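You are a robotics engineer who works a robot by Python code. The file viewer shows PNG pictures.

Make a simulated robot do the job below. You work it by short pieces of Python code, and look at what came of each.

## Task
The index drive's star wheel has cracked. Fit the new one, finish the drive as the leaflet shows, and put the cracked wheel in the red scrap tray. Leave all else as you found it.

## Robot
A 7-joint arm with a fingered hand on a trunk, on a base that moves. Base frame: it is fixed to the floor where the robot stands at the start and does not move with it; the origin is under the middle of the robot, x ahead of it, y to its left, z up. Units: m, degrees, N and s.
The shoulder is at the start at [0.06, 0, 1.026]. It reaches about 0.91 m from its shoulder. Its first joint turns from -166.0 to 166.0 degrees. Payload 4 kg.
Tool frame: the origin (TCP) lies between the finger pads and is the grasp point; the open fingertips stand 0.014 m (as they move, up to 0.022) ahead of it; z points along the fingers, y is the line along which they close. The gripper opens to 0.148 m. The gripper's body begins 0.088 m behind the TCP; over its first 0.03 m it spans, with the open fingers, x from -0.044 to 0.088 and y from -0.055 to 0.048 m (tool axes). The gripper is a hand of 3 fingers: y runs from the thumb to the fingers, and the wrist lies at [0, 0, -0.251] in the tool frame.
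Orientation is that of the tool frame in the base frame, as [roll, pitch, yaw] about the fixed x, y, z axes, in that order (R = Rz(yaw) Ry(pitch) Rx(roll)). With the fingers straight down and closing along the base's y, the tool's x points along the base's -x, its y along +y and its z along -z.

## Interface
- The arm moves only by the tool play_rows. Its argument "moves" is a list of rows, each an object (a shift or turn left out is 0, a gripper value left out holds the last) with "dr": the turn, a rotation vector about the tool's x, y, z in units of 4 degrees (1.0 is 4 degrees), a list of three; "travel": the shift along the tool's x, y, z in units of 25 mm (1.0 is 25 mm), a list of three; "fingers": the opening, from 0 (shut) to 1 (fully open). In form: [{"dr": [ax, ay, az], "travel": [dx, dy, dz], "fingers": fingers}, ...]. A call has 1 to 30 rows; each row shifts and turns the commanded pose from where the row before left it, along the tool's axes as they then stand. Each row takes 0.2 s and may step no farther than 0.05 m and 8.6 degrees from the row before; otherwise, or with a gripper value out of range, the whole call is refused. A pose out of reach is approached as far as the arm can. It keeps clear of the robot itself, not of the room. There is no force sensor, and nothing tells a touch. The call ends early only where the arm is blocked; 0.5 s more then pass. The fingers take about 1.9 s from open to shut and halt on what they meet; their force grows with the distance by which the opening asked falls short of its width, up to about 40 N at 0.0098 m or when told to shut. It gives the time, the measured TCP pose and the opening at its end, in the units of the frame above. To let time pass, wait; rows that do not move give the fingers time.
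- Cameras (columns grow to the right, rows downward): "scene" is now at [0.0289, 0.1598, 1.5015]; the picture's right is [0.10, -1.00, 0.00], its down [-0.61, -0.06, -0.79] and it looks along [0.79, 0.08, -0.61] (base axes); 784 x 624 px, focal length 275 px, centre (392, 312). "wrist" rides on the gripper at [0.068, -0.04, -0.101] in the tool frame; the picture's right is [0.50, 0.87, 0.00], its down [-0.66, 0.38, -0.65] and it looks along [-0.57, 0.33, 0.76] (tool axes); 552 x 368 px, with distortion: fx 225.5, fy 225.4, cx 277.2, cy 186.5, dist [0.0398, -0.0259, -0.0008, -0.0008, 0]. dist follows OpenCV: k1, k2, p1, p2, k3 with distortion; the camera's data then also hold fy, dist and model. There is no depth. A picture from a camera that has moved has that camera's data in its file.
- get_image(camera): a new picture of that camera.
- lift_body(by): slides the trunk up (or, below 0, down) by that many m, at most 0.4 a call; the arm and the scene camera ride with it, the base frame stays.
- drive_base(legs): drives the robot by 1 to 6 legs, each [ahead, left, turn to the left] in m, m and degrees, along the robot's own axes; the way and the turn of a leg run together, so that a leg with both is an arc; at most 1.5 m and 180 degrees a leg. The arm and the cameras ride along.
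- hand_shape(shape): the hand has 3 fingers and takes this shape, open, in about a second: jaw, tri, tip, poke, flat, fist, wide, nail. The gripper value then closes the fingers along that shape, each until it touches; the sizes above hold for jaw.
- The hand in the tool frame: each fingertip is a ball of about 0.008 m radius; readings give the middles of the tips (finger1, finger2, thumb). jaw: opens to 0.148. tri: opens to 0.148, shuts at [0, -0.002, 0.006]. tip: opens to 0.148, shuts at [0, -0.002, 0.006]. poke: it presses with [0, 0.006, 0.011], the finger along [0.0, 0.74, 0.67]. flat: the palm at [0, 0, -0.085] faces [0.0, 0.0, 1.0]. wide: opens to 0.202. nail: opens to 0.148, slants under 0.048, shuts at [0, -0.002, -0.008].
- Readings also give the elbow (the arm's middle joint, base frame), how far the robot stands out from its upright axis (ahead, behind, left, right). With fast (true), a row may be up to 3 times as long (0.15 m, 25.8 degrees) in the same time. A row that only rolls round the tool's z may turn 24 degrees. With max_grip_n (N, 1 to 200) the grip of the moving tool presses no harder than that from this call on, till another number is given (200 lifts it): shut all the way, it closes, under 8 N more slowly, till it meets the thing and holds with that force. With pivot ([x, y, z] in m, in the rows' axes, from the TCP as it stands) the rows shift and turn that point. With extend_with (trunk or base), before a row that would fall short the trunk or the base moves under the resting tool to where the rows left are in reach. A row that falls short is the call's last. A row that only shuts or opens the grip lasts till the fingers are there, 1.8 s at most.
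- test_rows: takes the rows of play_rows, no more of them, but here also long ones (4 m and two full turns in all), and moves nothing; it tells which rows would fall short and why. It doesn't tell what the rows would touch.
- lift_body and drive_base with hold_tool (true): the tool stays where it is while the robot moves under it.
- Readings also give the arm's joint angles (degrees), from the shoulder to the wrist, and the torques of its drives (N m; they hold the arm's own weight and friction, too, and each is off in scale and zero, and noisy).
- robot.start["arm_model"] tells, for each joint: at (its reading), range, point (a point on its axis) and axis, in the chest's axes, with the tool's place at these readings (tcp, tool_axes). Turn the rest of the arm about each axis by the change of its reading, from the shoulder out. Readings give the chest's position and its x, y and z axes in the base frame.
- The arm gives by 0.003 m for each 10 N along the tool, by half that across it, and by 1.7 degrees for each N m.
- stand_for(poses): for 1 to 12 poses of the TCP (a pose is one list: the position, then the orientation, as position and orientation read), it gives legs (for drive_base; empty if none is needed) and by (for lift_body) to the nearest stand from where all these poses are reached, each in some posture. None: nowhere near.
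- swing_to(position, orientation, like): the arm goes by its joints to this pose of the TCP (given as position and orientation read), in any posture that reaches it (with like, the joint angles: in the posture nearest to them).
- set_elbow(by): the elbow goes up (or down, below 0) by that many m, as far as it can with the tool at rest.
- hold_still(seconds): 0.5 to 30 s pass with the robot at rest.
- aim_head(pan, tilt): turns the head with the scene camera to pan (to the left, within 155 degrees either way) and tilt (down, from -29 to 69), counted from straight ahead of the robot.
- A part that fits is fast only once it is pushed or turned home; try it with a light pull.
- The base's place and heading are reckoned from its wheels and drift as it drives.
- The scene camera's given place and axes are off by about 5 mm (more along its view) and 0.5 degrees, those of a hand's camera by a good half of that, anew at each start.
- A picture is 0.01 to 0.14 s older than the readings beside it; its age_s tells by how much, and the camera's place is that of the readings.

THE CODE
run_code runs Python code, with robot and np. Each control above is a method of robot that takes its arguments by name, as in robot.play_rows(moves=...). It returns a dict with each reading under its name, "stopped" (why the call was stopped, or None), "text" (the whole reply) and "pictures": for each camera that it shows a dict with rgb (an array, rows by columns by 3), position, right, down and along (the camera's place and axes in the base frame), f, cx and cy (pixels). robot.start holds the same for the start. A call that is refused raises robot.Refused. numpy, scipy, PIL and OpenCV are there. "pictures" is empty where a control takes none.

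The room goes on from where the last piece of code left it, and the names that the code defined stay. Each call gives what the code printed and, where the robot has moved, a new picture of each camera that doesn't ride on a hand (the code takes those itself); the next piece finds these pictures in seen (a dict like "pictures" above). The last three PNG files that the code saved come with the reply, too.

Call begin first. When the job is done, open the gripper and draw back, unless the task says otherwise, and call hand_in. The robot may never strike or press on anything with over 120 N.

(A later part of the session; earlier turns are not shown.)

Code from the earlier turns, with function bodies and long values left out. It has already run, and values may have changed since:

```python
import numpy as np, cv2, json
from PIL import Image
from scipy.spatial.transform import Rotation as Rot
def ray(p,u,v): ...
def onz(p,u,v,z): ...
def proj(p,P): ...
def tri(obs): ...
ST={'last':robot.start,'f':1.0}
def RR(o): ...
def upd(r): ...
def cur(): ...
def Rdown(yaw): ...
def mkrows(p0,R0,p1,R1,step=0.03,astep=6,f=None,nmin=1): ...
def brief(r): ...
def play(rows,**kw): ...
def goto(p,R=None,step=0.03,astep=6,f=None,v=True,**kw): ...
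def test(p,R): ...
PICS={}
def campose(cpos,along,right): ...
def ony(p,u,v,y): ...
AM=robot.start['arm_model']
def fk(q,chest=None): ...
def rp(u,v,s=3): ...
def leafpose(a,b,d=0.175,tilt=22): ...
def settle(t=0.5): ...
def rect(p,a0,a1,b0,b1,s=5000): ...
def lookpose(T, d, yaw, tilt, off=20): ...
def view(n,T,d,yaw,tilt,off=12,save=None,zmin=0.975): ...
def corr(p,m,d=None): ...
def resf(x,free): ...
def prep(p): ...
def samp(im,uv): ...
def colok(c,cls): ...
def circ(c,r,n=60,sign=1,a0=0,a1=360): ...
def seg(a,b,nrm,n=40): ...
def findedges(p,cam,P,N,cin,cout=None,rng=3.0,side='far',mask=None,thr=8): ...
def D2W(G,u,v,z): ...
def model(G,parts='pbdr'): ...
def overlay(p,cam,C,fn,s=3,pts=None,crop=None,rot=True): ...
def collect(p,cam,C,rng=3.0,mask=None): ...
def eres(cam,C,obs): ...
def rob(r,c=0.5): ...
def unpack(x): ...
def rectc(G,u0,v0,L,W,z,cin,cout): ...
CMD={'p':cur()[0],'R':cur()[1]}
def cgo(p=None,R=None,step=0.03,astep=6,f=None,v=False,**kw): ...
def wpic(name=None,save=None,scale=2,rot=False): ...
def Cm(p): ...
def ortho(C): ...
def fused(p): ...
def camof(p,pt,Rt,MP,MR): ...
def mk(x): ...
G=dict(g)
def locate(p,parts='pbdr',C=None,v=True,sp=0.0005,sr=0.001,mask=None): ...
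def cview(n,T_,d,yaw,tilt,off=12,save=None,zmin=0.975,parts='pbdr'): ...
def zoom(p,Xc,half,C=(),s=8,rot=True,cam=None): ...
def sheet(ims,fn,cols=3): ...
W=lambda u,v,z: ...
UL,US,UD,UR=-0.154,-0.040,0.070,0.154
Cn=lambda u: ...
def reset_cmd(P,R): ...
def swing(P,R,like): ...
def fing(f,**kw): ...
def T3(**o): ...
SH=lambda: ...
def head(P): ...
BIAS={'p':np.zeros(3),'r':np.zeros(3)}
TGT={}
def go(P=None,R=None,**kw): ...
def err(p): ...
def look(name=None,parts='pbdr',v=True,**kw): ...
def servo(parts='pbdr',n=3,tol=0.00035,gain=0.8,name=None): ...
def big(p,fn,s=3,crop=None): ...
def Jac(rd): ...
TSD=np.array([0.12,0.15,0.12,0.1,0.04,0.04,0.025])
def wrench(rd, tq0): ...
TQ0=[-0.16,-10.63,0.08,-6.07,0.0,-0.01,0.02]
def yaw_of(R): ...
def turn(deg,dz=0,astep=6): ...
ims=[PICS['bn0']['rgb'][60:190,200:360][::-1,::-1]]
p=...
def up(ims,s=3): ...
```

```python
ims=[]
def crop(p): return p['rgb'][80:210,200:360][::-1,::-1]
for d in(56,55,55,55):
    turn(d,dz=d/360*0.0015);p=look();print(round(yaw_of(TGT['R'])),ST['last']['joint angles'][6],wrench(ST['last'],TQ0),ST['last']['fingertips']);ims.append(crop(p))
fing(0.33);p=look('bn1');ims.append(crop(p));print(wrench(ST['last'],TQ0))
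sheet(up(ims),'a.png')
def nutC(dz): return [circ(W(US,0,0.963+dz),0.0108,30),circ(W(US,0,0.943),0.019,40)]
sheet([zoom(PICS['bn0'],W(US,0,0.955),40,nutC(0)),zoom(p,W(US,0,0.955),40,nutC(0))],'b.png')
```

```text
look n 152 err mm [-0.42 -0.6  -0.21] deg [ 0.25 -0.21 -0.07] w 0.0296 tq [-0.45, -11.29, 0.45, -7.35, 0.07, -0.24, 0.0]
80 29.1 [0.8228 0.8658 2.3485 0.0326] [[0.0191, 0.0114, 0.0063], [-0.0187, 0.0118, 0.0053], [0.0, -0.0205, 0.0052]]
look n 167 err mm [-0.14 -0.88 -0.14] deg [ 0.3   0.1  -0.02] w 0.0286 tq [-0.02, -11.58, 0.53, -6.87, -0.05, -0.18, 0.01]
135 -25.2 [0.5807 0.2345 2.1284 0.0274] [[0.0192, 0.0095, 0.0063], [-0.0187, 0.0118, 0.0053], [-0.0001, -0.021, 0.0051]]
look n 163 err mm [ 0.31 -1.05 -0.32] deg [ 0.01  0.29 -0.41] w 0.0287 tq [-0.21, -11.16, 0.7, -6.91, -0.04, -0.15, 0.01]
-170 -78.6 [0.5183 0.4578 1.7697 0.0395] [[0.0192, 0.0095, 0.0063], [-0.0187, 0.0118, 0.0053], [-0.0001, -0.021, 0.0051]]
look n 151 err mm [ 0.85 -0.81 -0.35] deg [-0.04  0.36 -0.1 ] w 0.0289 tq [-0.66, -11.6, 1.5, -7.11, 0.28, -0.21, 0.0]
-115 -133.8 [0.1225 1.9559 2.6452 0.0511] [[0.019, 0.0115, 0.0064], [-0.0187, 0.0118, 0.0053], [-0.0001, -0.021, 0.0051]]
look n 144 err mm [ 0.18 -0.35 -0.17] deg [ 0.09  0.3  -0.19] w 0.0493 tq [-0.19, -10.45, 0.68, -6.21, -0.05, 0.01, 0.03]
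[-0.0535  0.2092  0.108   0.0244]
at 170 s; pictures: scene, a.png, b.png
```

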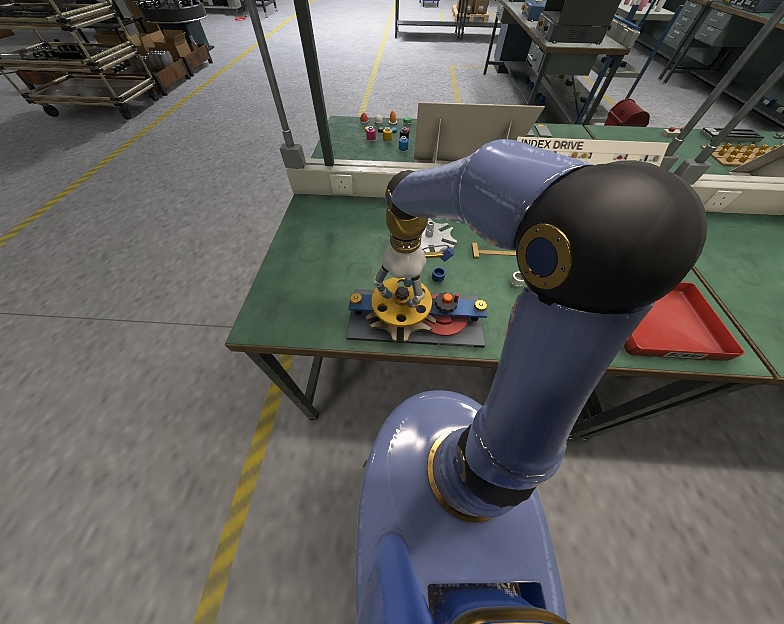

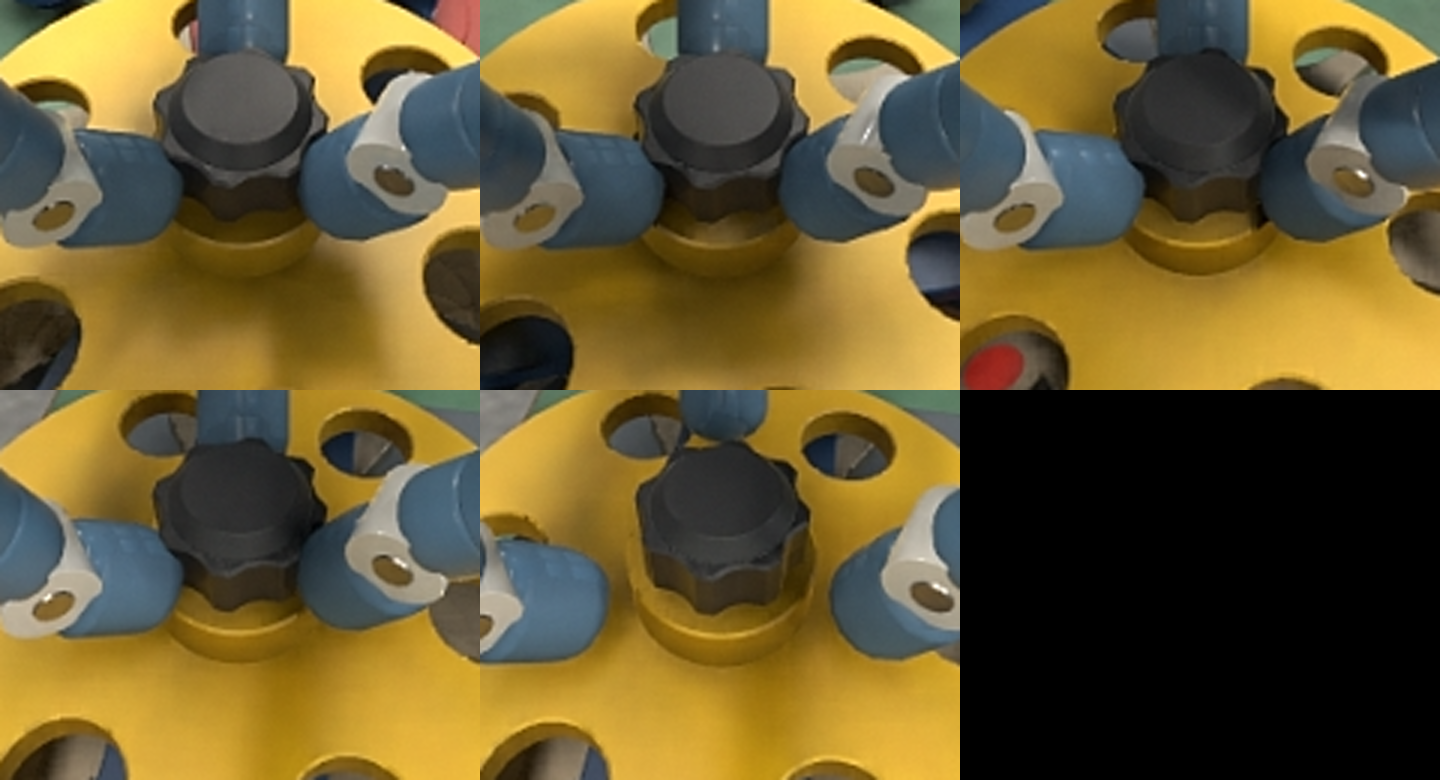

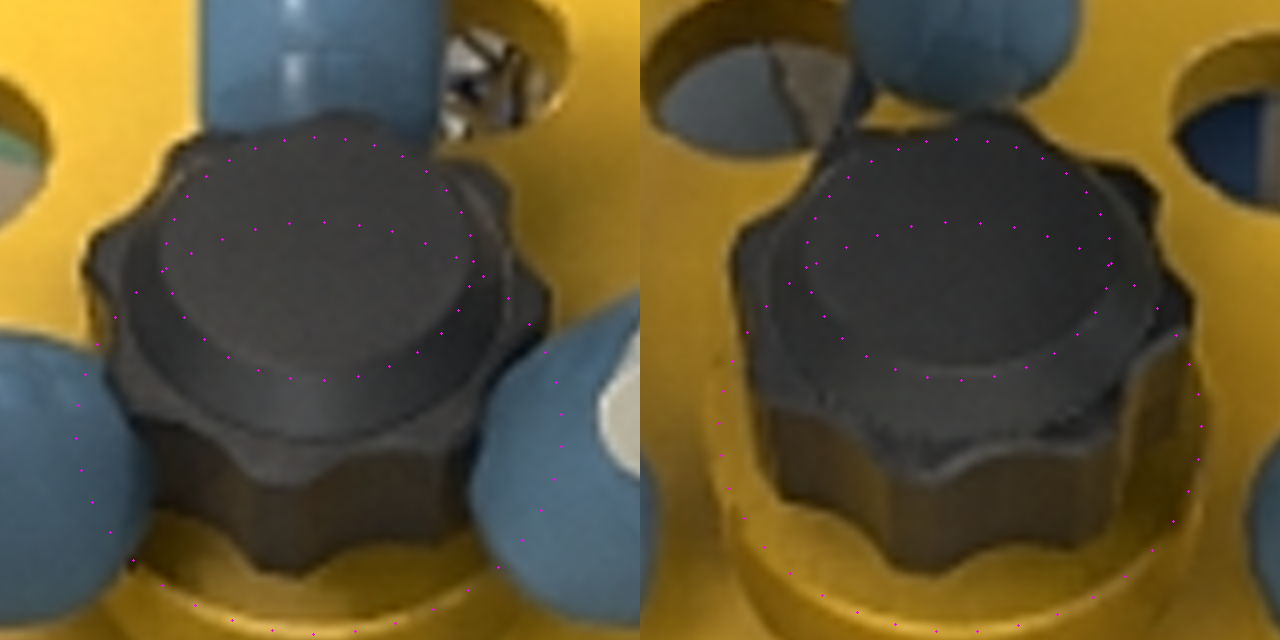

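```python
def roll(deg):
    n=int(np.ceil(abs(deg)/20))
    rows=[{'dr':[0,0,-deg/n/4]} for _ in range(n)]   # tool z points down
    r=play(rows)
    Rz=Rot.from_rotvec([0,0,-np.radians(deg)])
    CMD['R']=CMD['R']*Rz;TGT['R']=Rot.from_euler('z',deg,degrees=True)*TGT['R']
    if r['stopped'] or 'out of reach' in r['text']: print('!!',r['text'])
    go();return r
def tq(): return np.array(ST['last']['joint torques'])
def stroke_off(xy,z,deg=270,pitch=0.0015,grip=20,parts='pbdr',back=270,fopen=0.33,pull=0.0007):
    if back: roll(-back)
    go([xy[0],xy[1],z]);servo(parts,n=2,tol=0.0005);t0=tq()
    fing(0,max_grip_n=grip);ims=[]
    for k in range(3):
        turn(deg/3,dz=deg/3/360*pitch+(pull if k==0 else 0),astep=8);p=look(parts=parts,v=False);w=wrench(ST['last'],t0)
        print('  yaw',round(yaw_of(TGT['R'])),'F',w.round(2),'err',(err(p)[0]*1e3).round(2),'w',ST['last']['grip_width']);ims.append(crop(p))
    ST['t0']=t0
    return w,ims
XS_=W(US,0,0)[:2];turns=255/360
w,ims=stroke_off(XS_,0.9605+turns*0.0015,back=270);turns+=0.75
sheet(up(ims),'a.png')
```

```text
look n 157 err mm [ 0.39  0.   -0.47] deg [ 0.2   0.04 -0.25] w 0.0493 tq [-0.34, -10.53, 0.11, -6.17, -0.03, -0.01, -0.01]
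look n 164 err mm [0.41 0.14 0.29] deg [0.17 0.03 0.29] w 0.0493 tq [-0.22, -10.39, 0.04, -6.05, -0.01, -0.06, 0.03]
  yaw 65 F [0.91 1.03 5.3  0.04] err [-0.39 -0.33 -0.79] w 0.0304
  yaw 155 F [0.41 3.36 3.42 0.08] err [-0.02 -1.16 -1.02] w 0.0304
  yaw -115 F [-2.25  3.72  3.09  0.11] err [ 0.84 -0.48 -1.08] w 0.0304
at 186 s; pictures: scene, a.png
```

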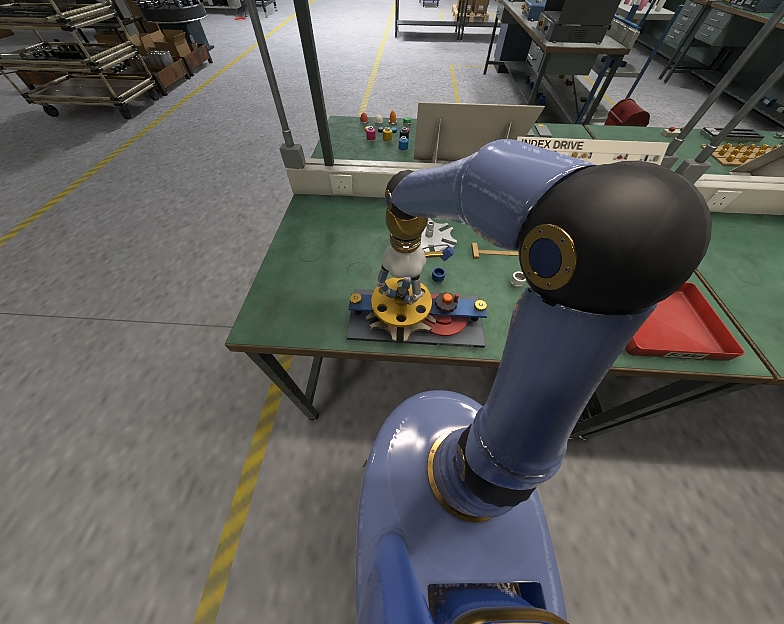

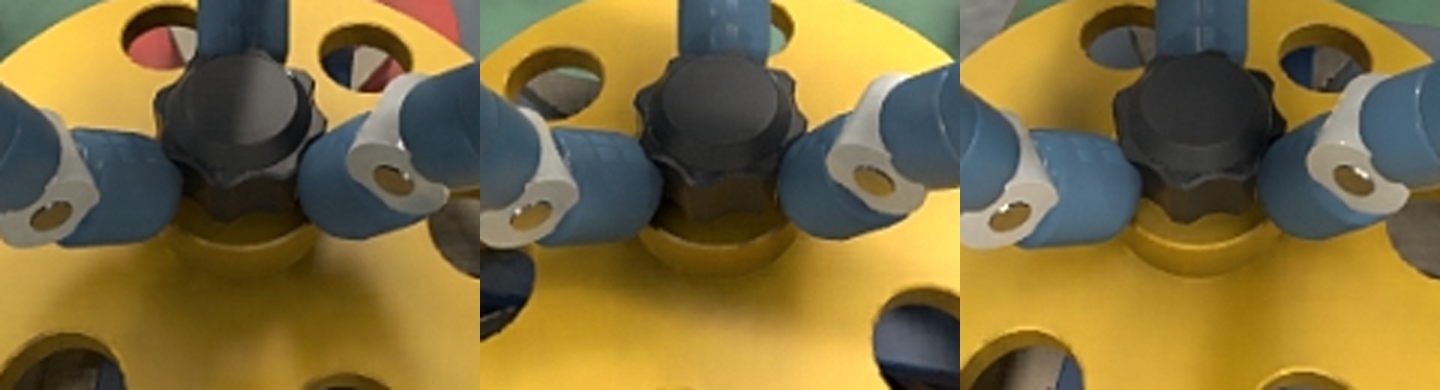

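```python
for k in range(3):
    fing(0.33)
    w,ims=stroke_off(XS_,0.9605+turns*0.0015,back=270);turns+=0.75
    print('turns',turns)
    if w[2]<1.3: break
p=wpic();locate(p)
sheet([zoom(p,W(US,0,0.955),40,nutC(turns*0.0015))],'b.png')
```

```text
look n 164 err mm [ 0.03 -0.14  0.21] deg [ 0.15  0.16 -0.03] w 0.0487 tq [-0.25, -10.19, 0.23, -6.09, -0.04, -0.01, 0.01]
  yaw 65 F [0.04 0.71 2.4  0.02] err [-0.48 -0.58 -1.09] w 0.0296
  yaw 155 F [0.1  1.11 3.41 0.02] err [ 0.3  -1.2  -1.17] w 0.0289
  yaw -115 F [-3.16  0.52  0.29  0.03] err [ 0.62 -0.33 -1.44] w 0.0292
turns 2.2083333333333335
loc n 152 med 0.16 d [ 0.2  -0.8   0.25] sd [0.06 0.07 0.07]
at 204 s; pictures: scene, b.png
```

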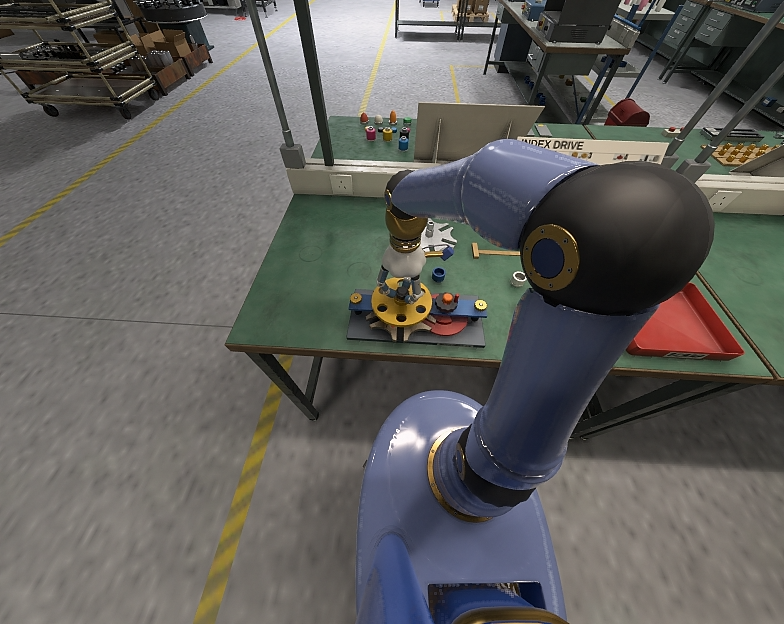

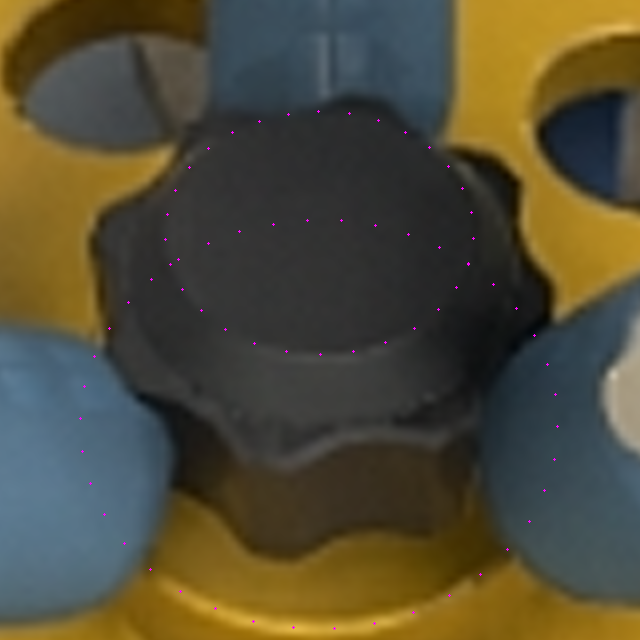

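```python
def lift(dz,n=1,parts='pbdr',flim=6,t0=None):
    t0=ST['t0'] if t0 is None else t0
    for i in range(n):
        go(TGT['p']+[0,0,dz]);p=look(parts=parts,v=False);w=wrench(ST['last'],t0)
        print('  z',round(TGT['p'][2],4),'F',w.round(2),'err',(err(p)[0]*1e3).round(2),'w',ST['last']['grip_width'])
        if abs(w[2])>flim: break
    return p,w
p,w=lift(0.001,3,flim=5)
sheet([zoom(p,W(US,0,0.955),40,nutC(turns*0.0015))],'b.png')
```

```text
z 0.9655 F [-0.82  0.57  1.93  0.03] err [ 0.84 -0.32 -2.35] w 0.0292
  z 0.9665 F [-2.14  0.68  5.14  0.03] err [ 0.69 -0.31 -3.12] w 0.0291
at 206 s; pictures: scene, b.png
```

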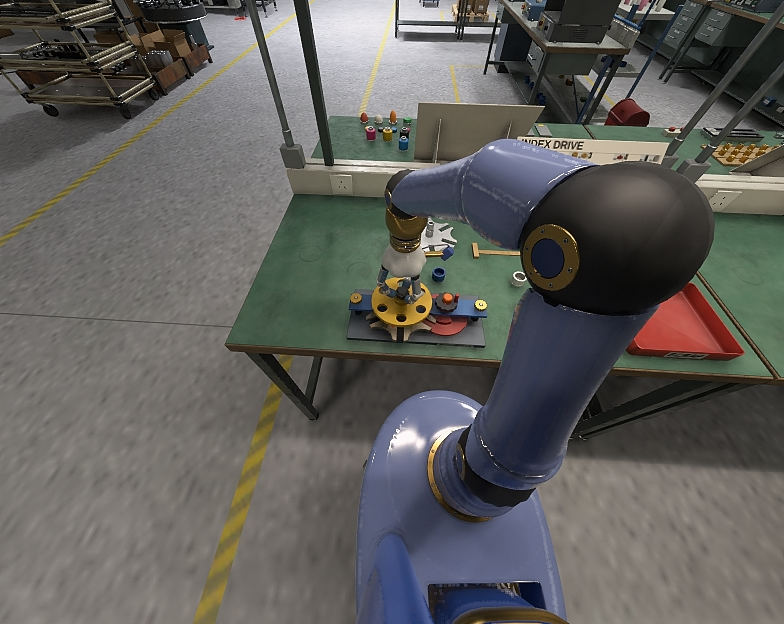

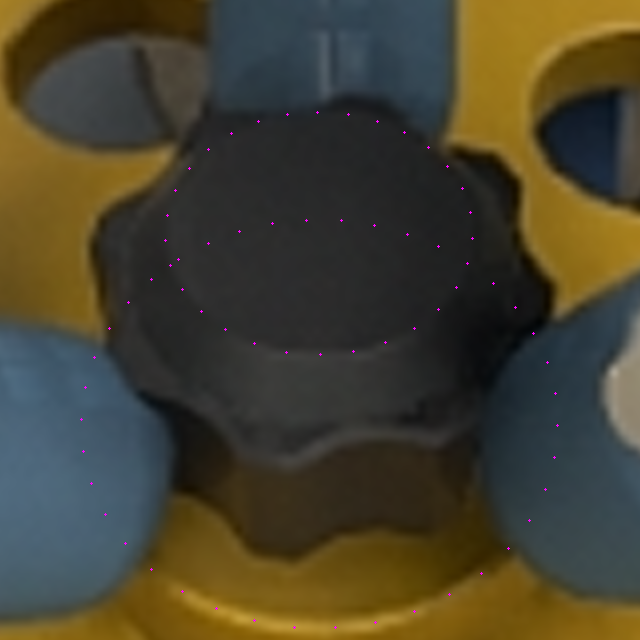

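```python
def pulltest(parts='pbdr',dz=0.0025):
    P=TGT['p'].copy();p=look(parts=parts,v=False);z0=p['T'][0][2]
    go(P+[0,0,dz],step=0.001);p=look(parts=parts,v=False);z1=p['T'][0][2];w=wrench(ST['last'],ST['t0'])
    free=(z1-z0>dz*0.6) and w[2]<3.5
    print('  pull: rose',round((z1-z0)*1e3,2),'F',w.round(2),'FREE' if free else 'held')
    if not free: go(P-[0,0,0.0007])
    return free
go(TGT['p']-[0,0,0.0025])
for k in range(3):
    fing(0.33)
    w,ims=stroke_off(XS_,0.9605+turns*0.0015,back=270);turns+=0.75
    print('turns',turns)
    if pulltest(): break
p=wpic();locate(p)
sheet([zoom(p,W(US,0,0.955),40,nutC(turns*0.0015))],'b.png')
```

```text
look n 164 err mm [-0.28 -0.02 -0.82] deg [0.19 0.26 0.21] w 0.0498 tq [-0.21, -10.39, 0.1, -6.18, -0.02, -0.03, 0.0]
look n 159 err mm [-0.25  0.09 -0.02] deg [ 0.2  -0.28 -0.29] w 0.0498 tq [-0.16, -10.42, 0.02, -6.12, -0.03, -0.06, 0.03]
  yaw 65 F [1.05 0.68 3.26 0.06] err [-0.62 -0.63 -1.18] w 0.0298
  yaw 155 F [0.67 3.11 3.19 0.04] err [ 0.56 -1.21 -1.29] w 0.0298
  yaw -115 F [-3.12  0.93  2.42  0.09] err [ 0.87 -0.38 -1.38] w 0.0298
turns 2.9583333333333335
  pull: rose 0.37 F [-3.43  1.13  7.37  0.07] held
look n 165 err mm [-0.28 -0.2  -0.93] deg [-0.03  0.05 -0.04] w 0.049 tq [-0.13, -10.49, 0.21, -6.14, 0.0, 0.01, 0.02]
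look n 164 err mm [-0.27 -0.09 -0.17] deg [-0.03  0.04 -0.02] w 0.049 tq [-0.22, -10.37, 0.17, -5.99, -0.02, -0.04, 0.02]
  yaw 65 F [3.01 1.35 3.22 0.04] err [-0.6  -0.5  -1.23] w 0.0282
  yaw 155 F [0.69 3.57 3.01 0.05] err [ 0.42 -1.29 -1.3 ] w 0.0285
  yaw -115 F [-2.62  0.69  1.67  0.05] err [ 1.09 -0.52 -1.37] w 0.0283
turns 3.7083333333333335
  pull: rose 0.4 F [-3.04  1.01  7.43  0.07] held
look n 163 err mm [ 0.51 -0.53 -1.06] deg [-0.05 -0.12 -0.24] w 0.0492 tq [-0.21, -10.26, 0.06, -6.18, -0.03, -0.05, 0.0]
look n 167 err mm [-0.5   0.58 -0.35] deg [-0.06 -0.1  -0.22] w 0.0492 tq [-0.3, -10.37, 0.08, -5.92, -0.05, -0.02, -0.01]
  yaw 65 F [0.99 3.62 5.98 0.01] err [-0.67 -0.52 -1.37] w 0.0301
  yaw 155 F [-0.01  3.46  0.67  0.02] err [ 0.51 -0.76  0.14] w 0.03
  yaw -115 F [-2.3   3.02  0.08 -0.  ] err [ 0.39  0.37 -0.13] w 0.0299
turns 4.458333333333334
  pull: rose 2.03 F [-1.37  0.82  0.77 -0.04] FREE
loc n 145 med 0.17 d [-0.12 -0.64 -0.15] sd [0.07 0.07 0.08]
at 266 s; pictures: scene, b.png
```

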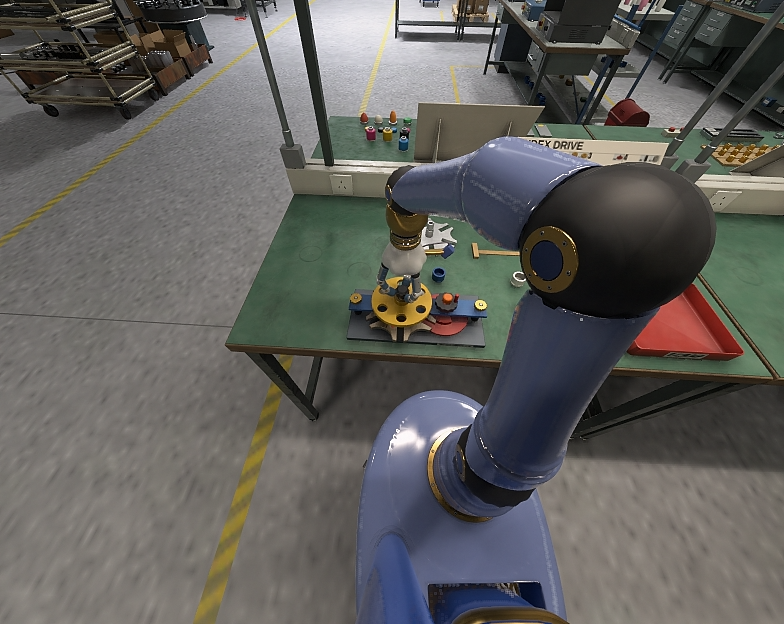

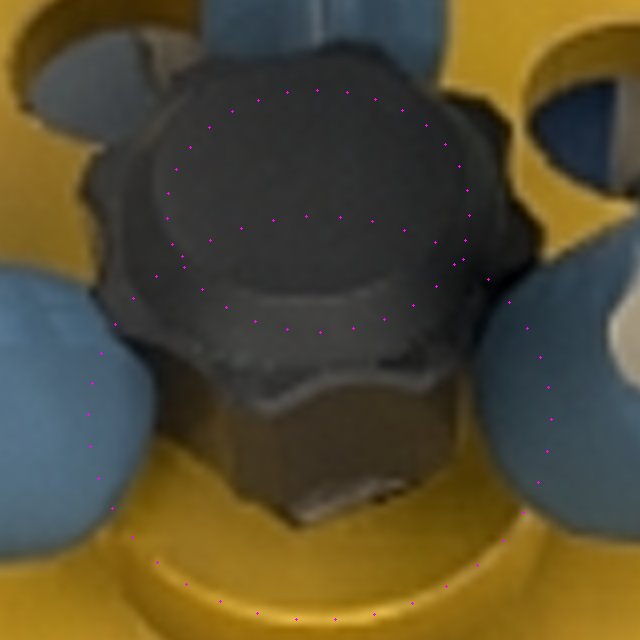

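```python
go(TGT['p']+[0,0,0.012],step=0.003);p=look();go(TGT['p']+[0,0,0.04],step=0.01);p=look('bnfree');big(p,'a.png',5,(130,0,430,210))
roll(-150)
go([0.53,0.20,1.02],step=0.03)
go([0.53,0.20,0.880],step=0.02)
p=servo('pr',n=2);big(p,'b.png')
def descend(zmin,step=0.001,flim=2.5,parts='pbdr',v=True,t0=None):
    if t0 is None: settle();t0=tq()
    ST['t0']=t0
    while TGT['p'][2]>zmin+1e-6:
        go([*TGT['p'][:2],max(zmin,TGT['p'][2]-step)]);p=look(parts=parts,v=False);w=wrench(ST['last'],t0)
        if v: print('  z',round(TGT['p'][2],4),'true',round(p['T'][0][2],4),'F',w.round(2),'err',(err(p)[0]*1e3).round(2))
        if -w[2]>flim: return True,p,w
    return False,p,w
go([0.53,0.20,0.872],step=0.004)
hit,p,w=descend(0.862,parts='pr')
big(p,'c.png',5,(130,20,430,230))
```

```text
look n 145 err mm [-0.03  0.76 -1.12] deg [ 0.04  0.04 -0.2 ] w 0.0304 tq [-0.02, -9.85, 0.73, -6.23, -0.04, -0.04, 0.0]
look n 138 err mm [-0.84  0.15 -0.75] deg [ 0.06  0.04 -0.24] w 0.0304 tq [-0.32, -9.47, 0.53, -6.44, -0.05, -0.03, 0.04]
look n 0 err mm [-1.94  0.66 -0.5 ] deg [-0.07 -0.06  0.11] w 0.0295 tq [-0.14, -10.09, -0.01, -5.06, -0.02, 0.05, 0.0]
look n 0 err mm [-1.8   0.46 -0.33] deg [-0.06  0.01  0.09] w 0.0294 tq [-0.16, -9.85, -0.08, -5.07, -0.01, 0.04, 0.0]
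  z 0.871 true 0.871 F [-0.21 -0.06 -0.41  0.  ] err [-0.82 -1.58 -0.02]
  z 0.87 true 0.8693 F [-0.16  0.11  0.32 -0.  ] err [-1.27 -0.5  -0.67]
  z 0.869 true 0.8695 F [-0.07  0.06 -0.39  0.  ] err [-0.24  0.25  0.47]
  z 0.868 true 0.8679 F [-0.03 -0.06 -0.59 -0.01] err [-0.81 -0.04 -0.07]
  z 0.867 true 0.8672 F [-0.    0.   -0.66  0.  ] err [-0.83  0.02  0.24]
  z 0.866 true 0.866 F [-0.18  0.08  0.19  0.01] err [0.07 0.08 0.01]
  z 0.865 true 0.8648 F [-0.04  0.08 -0.76  0.01] err [-0.5  -0.17 -0.16]
  z 0.864 true 0.8645 F [-0.16 -0.41 -3.37 -0.02] err [-0.52 -0.    0.49]
at 287 s; pictures: scene, a.png, b.png, c.png
```

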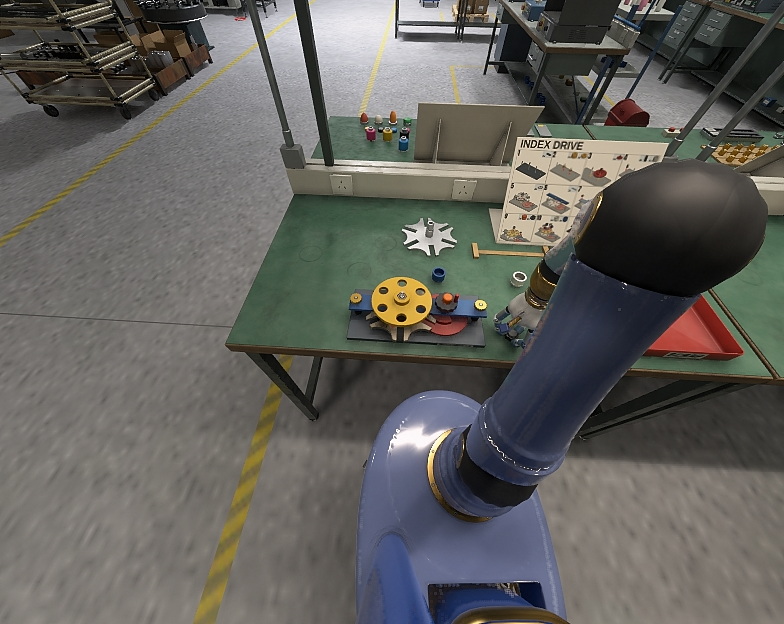

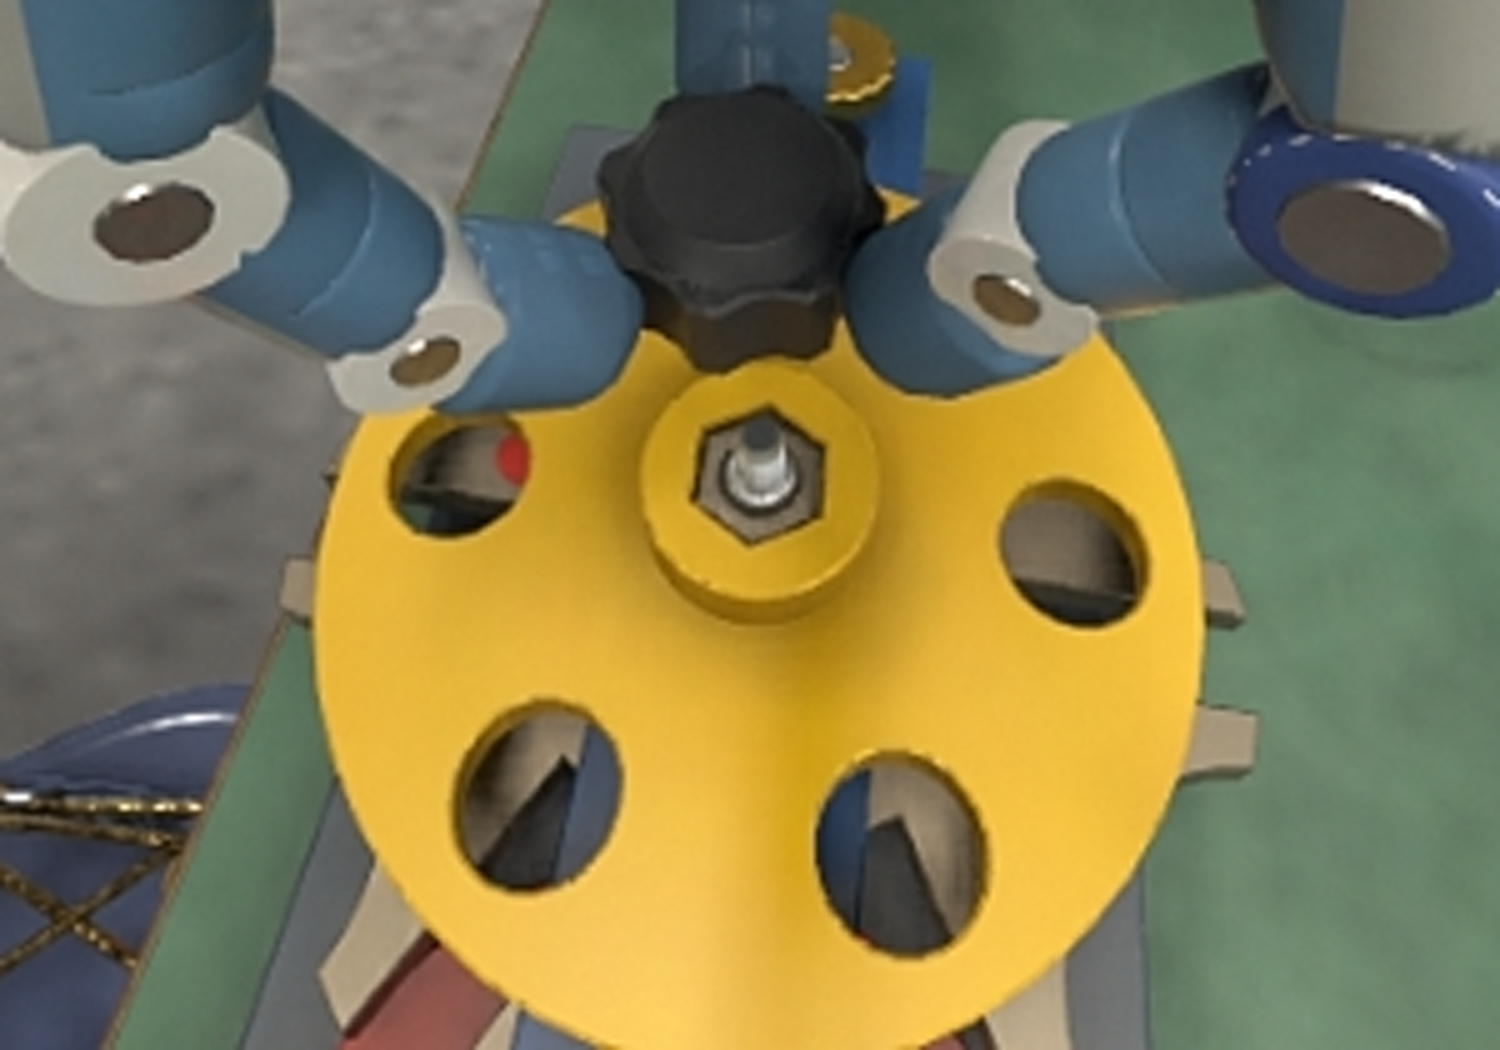

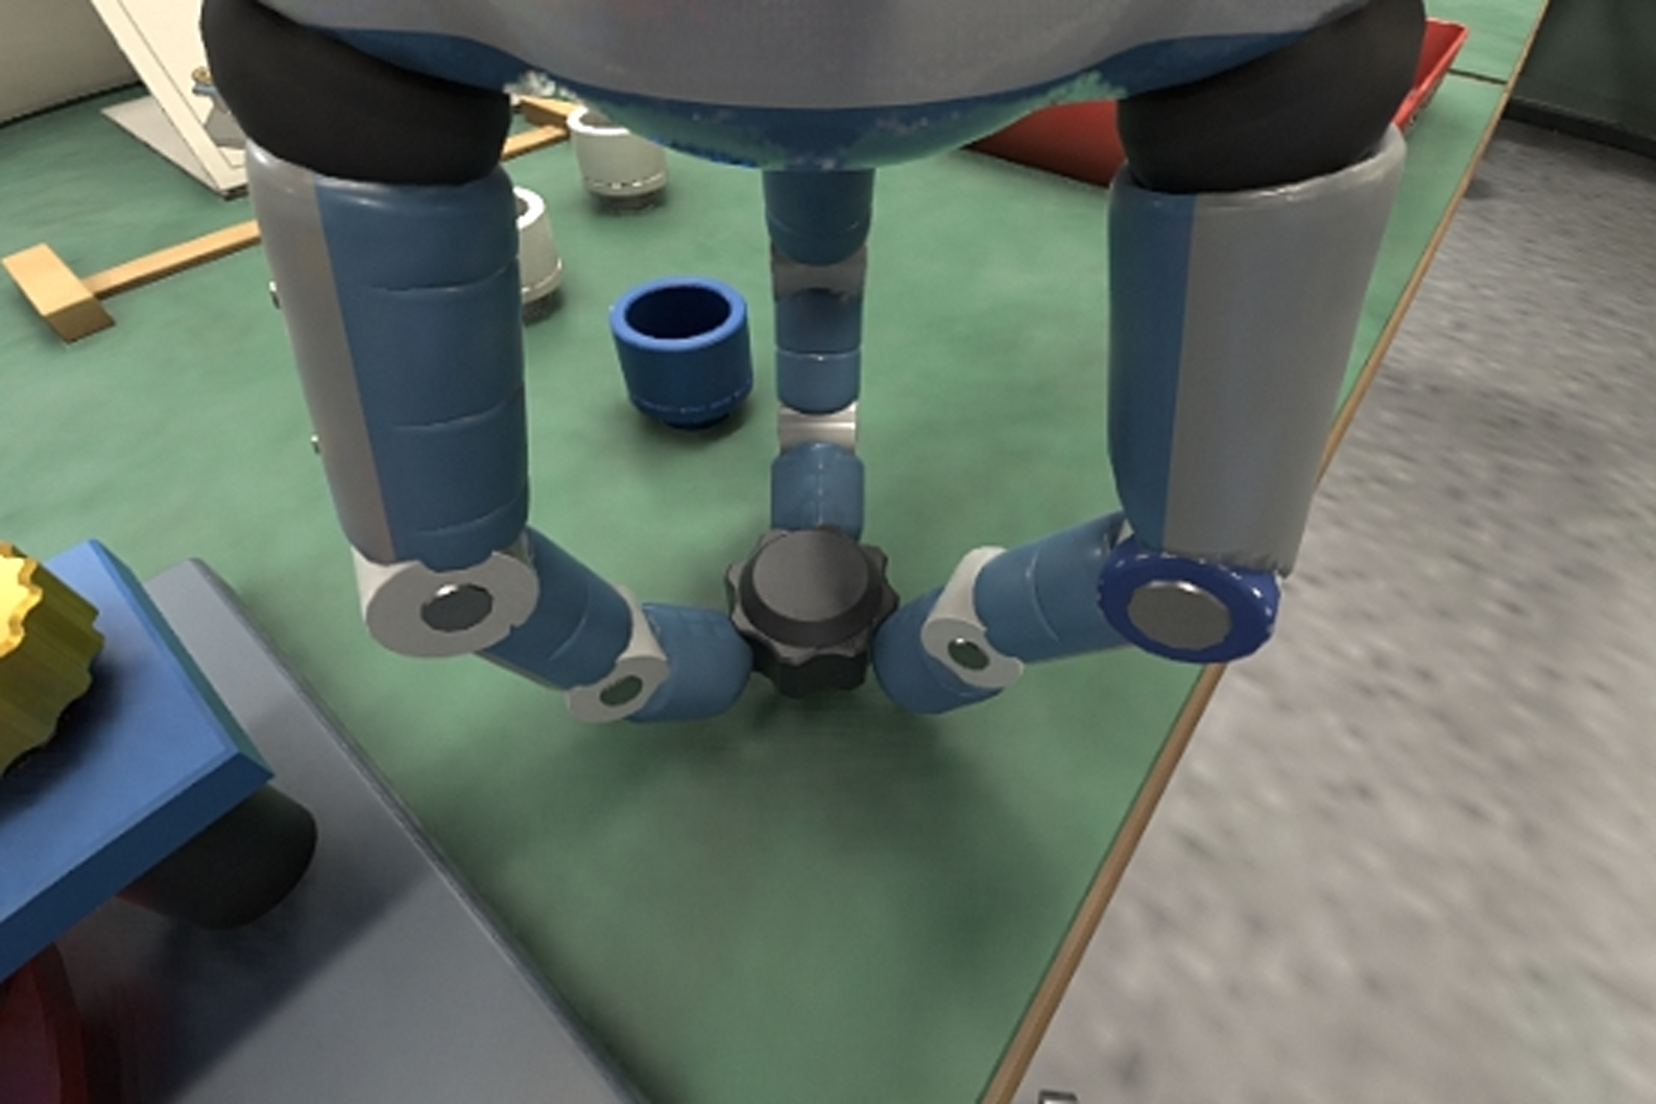

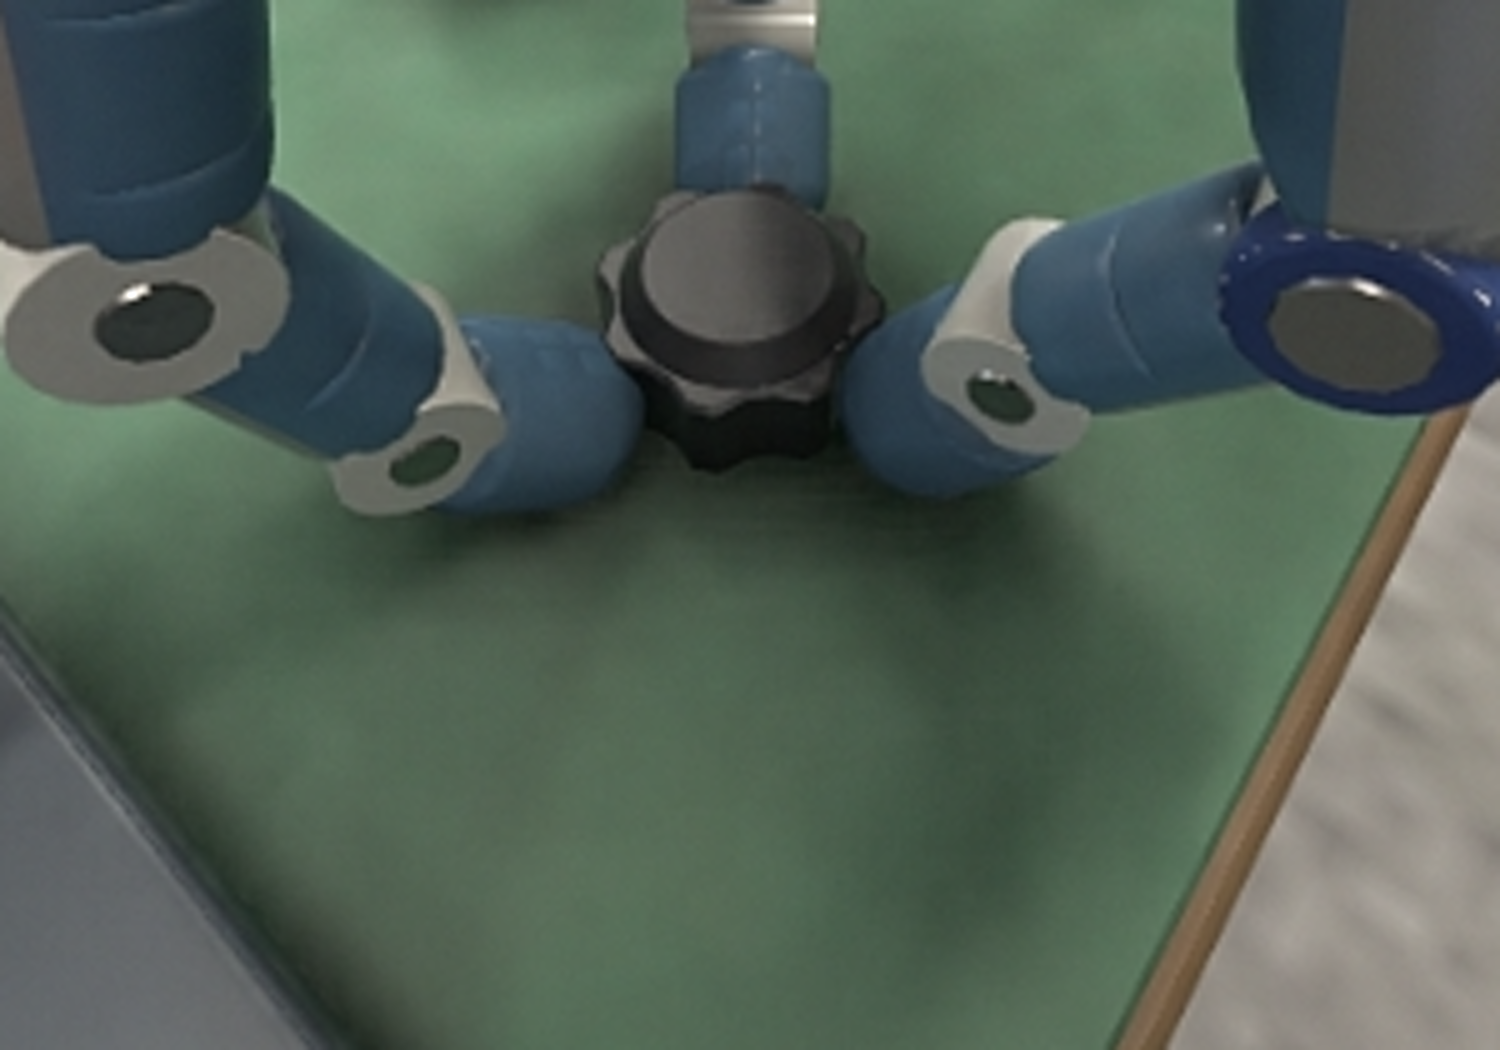

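```python
PARK={}
go(TGT['p']+[0,0,0.0005]);fing(0.28);p=look('bnpark',v=False);PARK['bn']=(p['T'][0].copy(),yaw_of(TGT['R']));print(PARK)
go(TGT['p']+[0,0,0.03],step=0.008);p=look('bnpark2');big(p,'a.png')
go([0.53,0.20,1.01],step=0.03)
# handle lies toward +u (heading yaw-90); fingers at tool yaw +30, +150, -90  -> gaps at tool yaw -30, +90, +210
HY=G['yaw']-90
print(HY+30,HY-90,HY-210)
go(W(UD,0,1.01),HY-90+360,step=0.03,f=0.26)
p=servo();big(p,'b.png')
```

```text
{'bn': (array([0.5306, 0.1992, 0.8659]), np.float64(94.99999999999993))}
look n 0 err mm [-0.46 -0.46 -0.92] deg [-0.07  0.    0.06] w 0.0412 tq [-0.17, -9.23, -0.11, -5.41, -0.01, 0.02, 0.0]
-64.24348407621383 -184.24348407621383 -304.2434840762138
look n 204 err mm [ 1.37 -0.13 -1.62] deg [-0.24 -0.05 -0.2 ] w 0.038 tq [-0.1, -8.82, 0.2, -6.32, -0.02, -0.02, 0.03]
look n 208 err mm [ 0.21  0.01 -0.84] deg [-0.25 -0.11 -0.26] w 0.038 tq [-0.3, -8.48, 0.29, -6.34, -0.07, 0.01, 0.01]
look n 204 err mm [-0.55 -0.16 -0.17] deg [ 0.33 -0.05 -0.22] w 0.038 tq [-0.25, -8.36, 0.26, -6.59, -0.05, 0.01, 0.0]
at 299 s; pictures: scene, a.png, b.png
```

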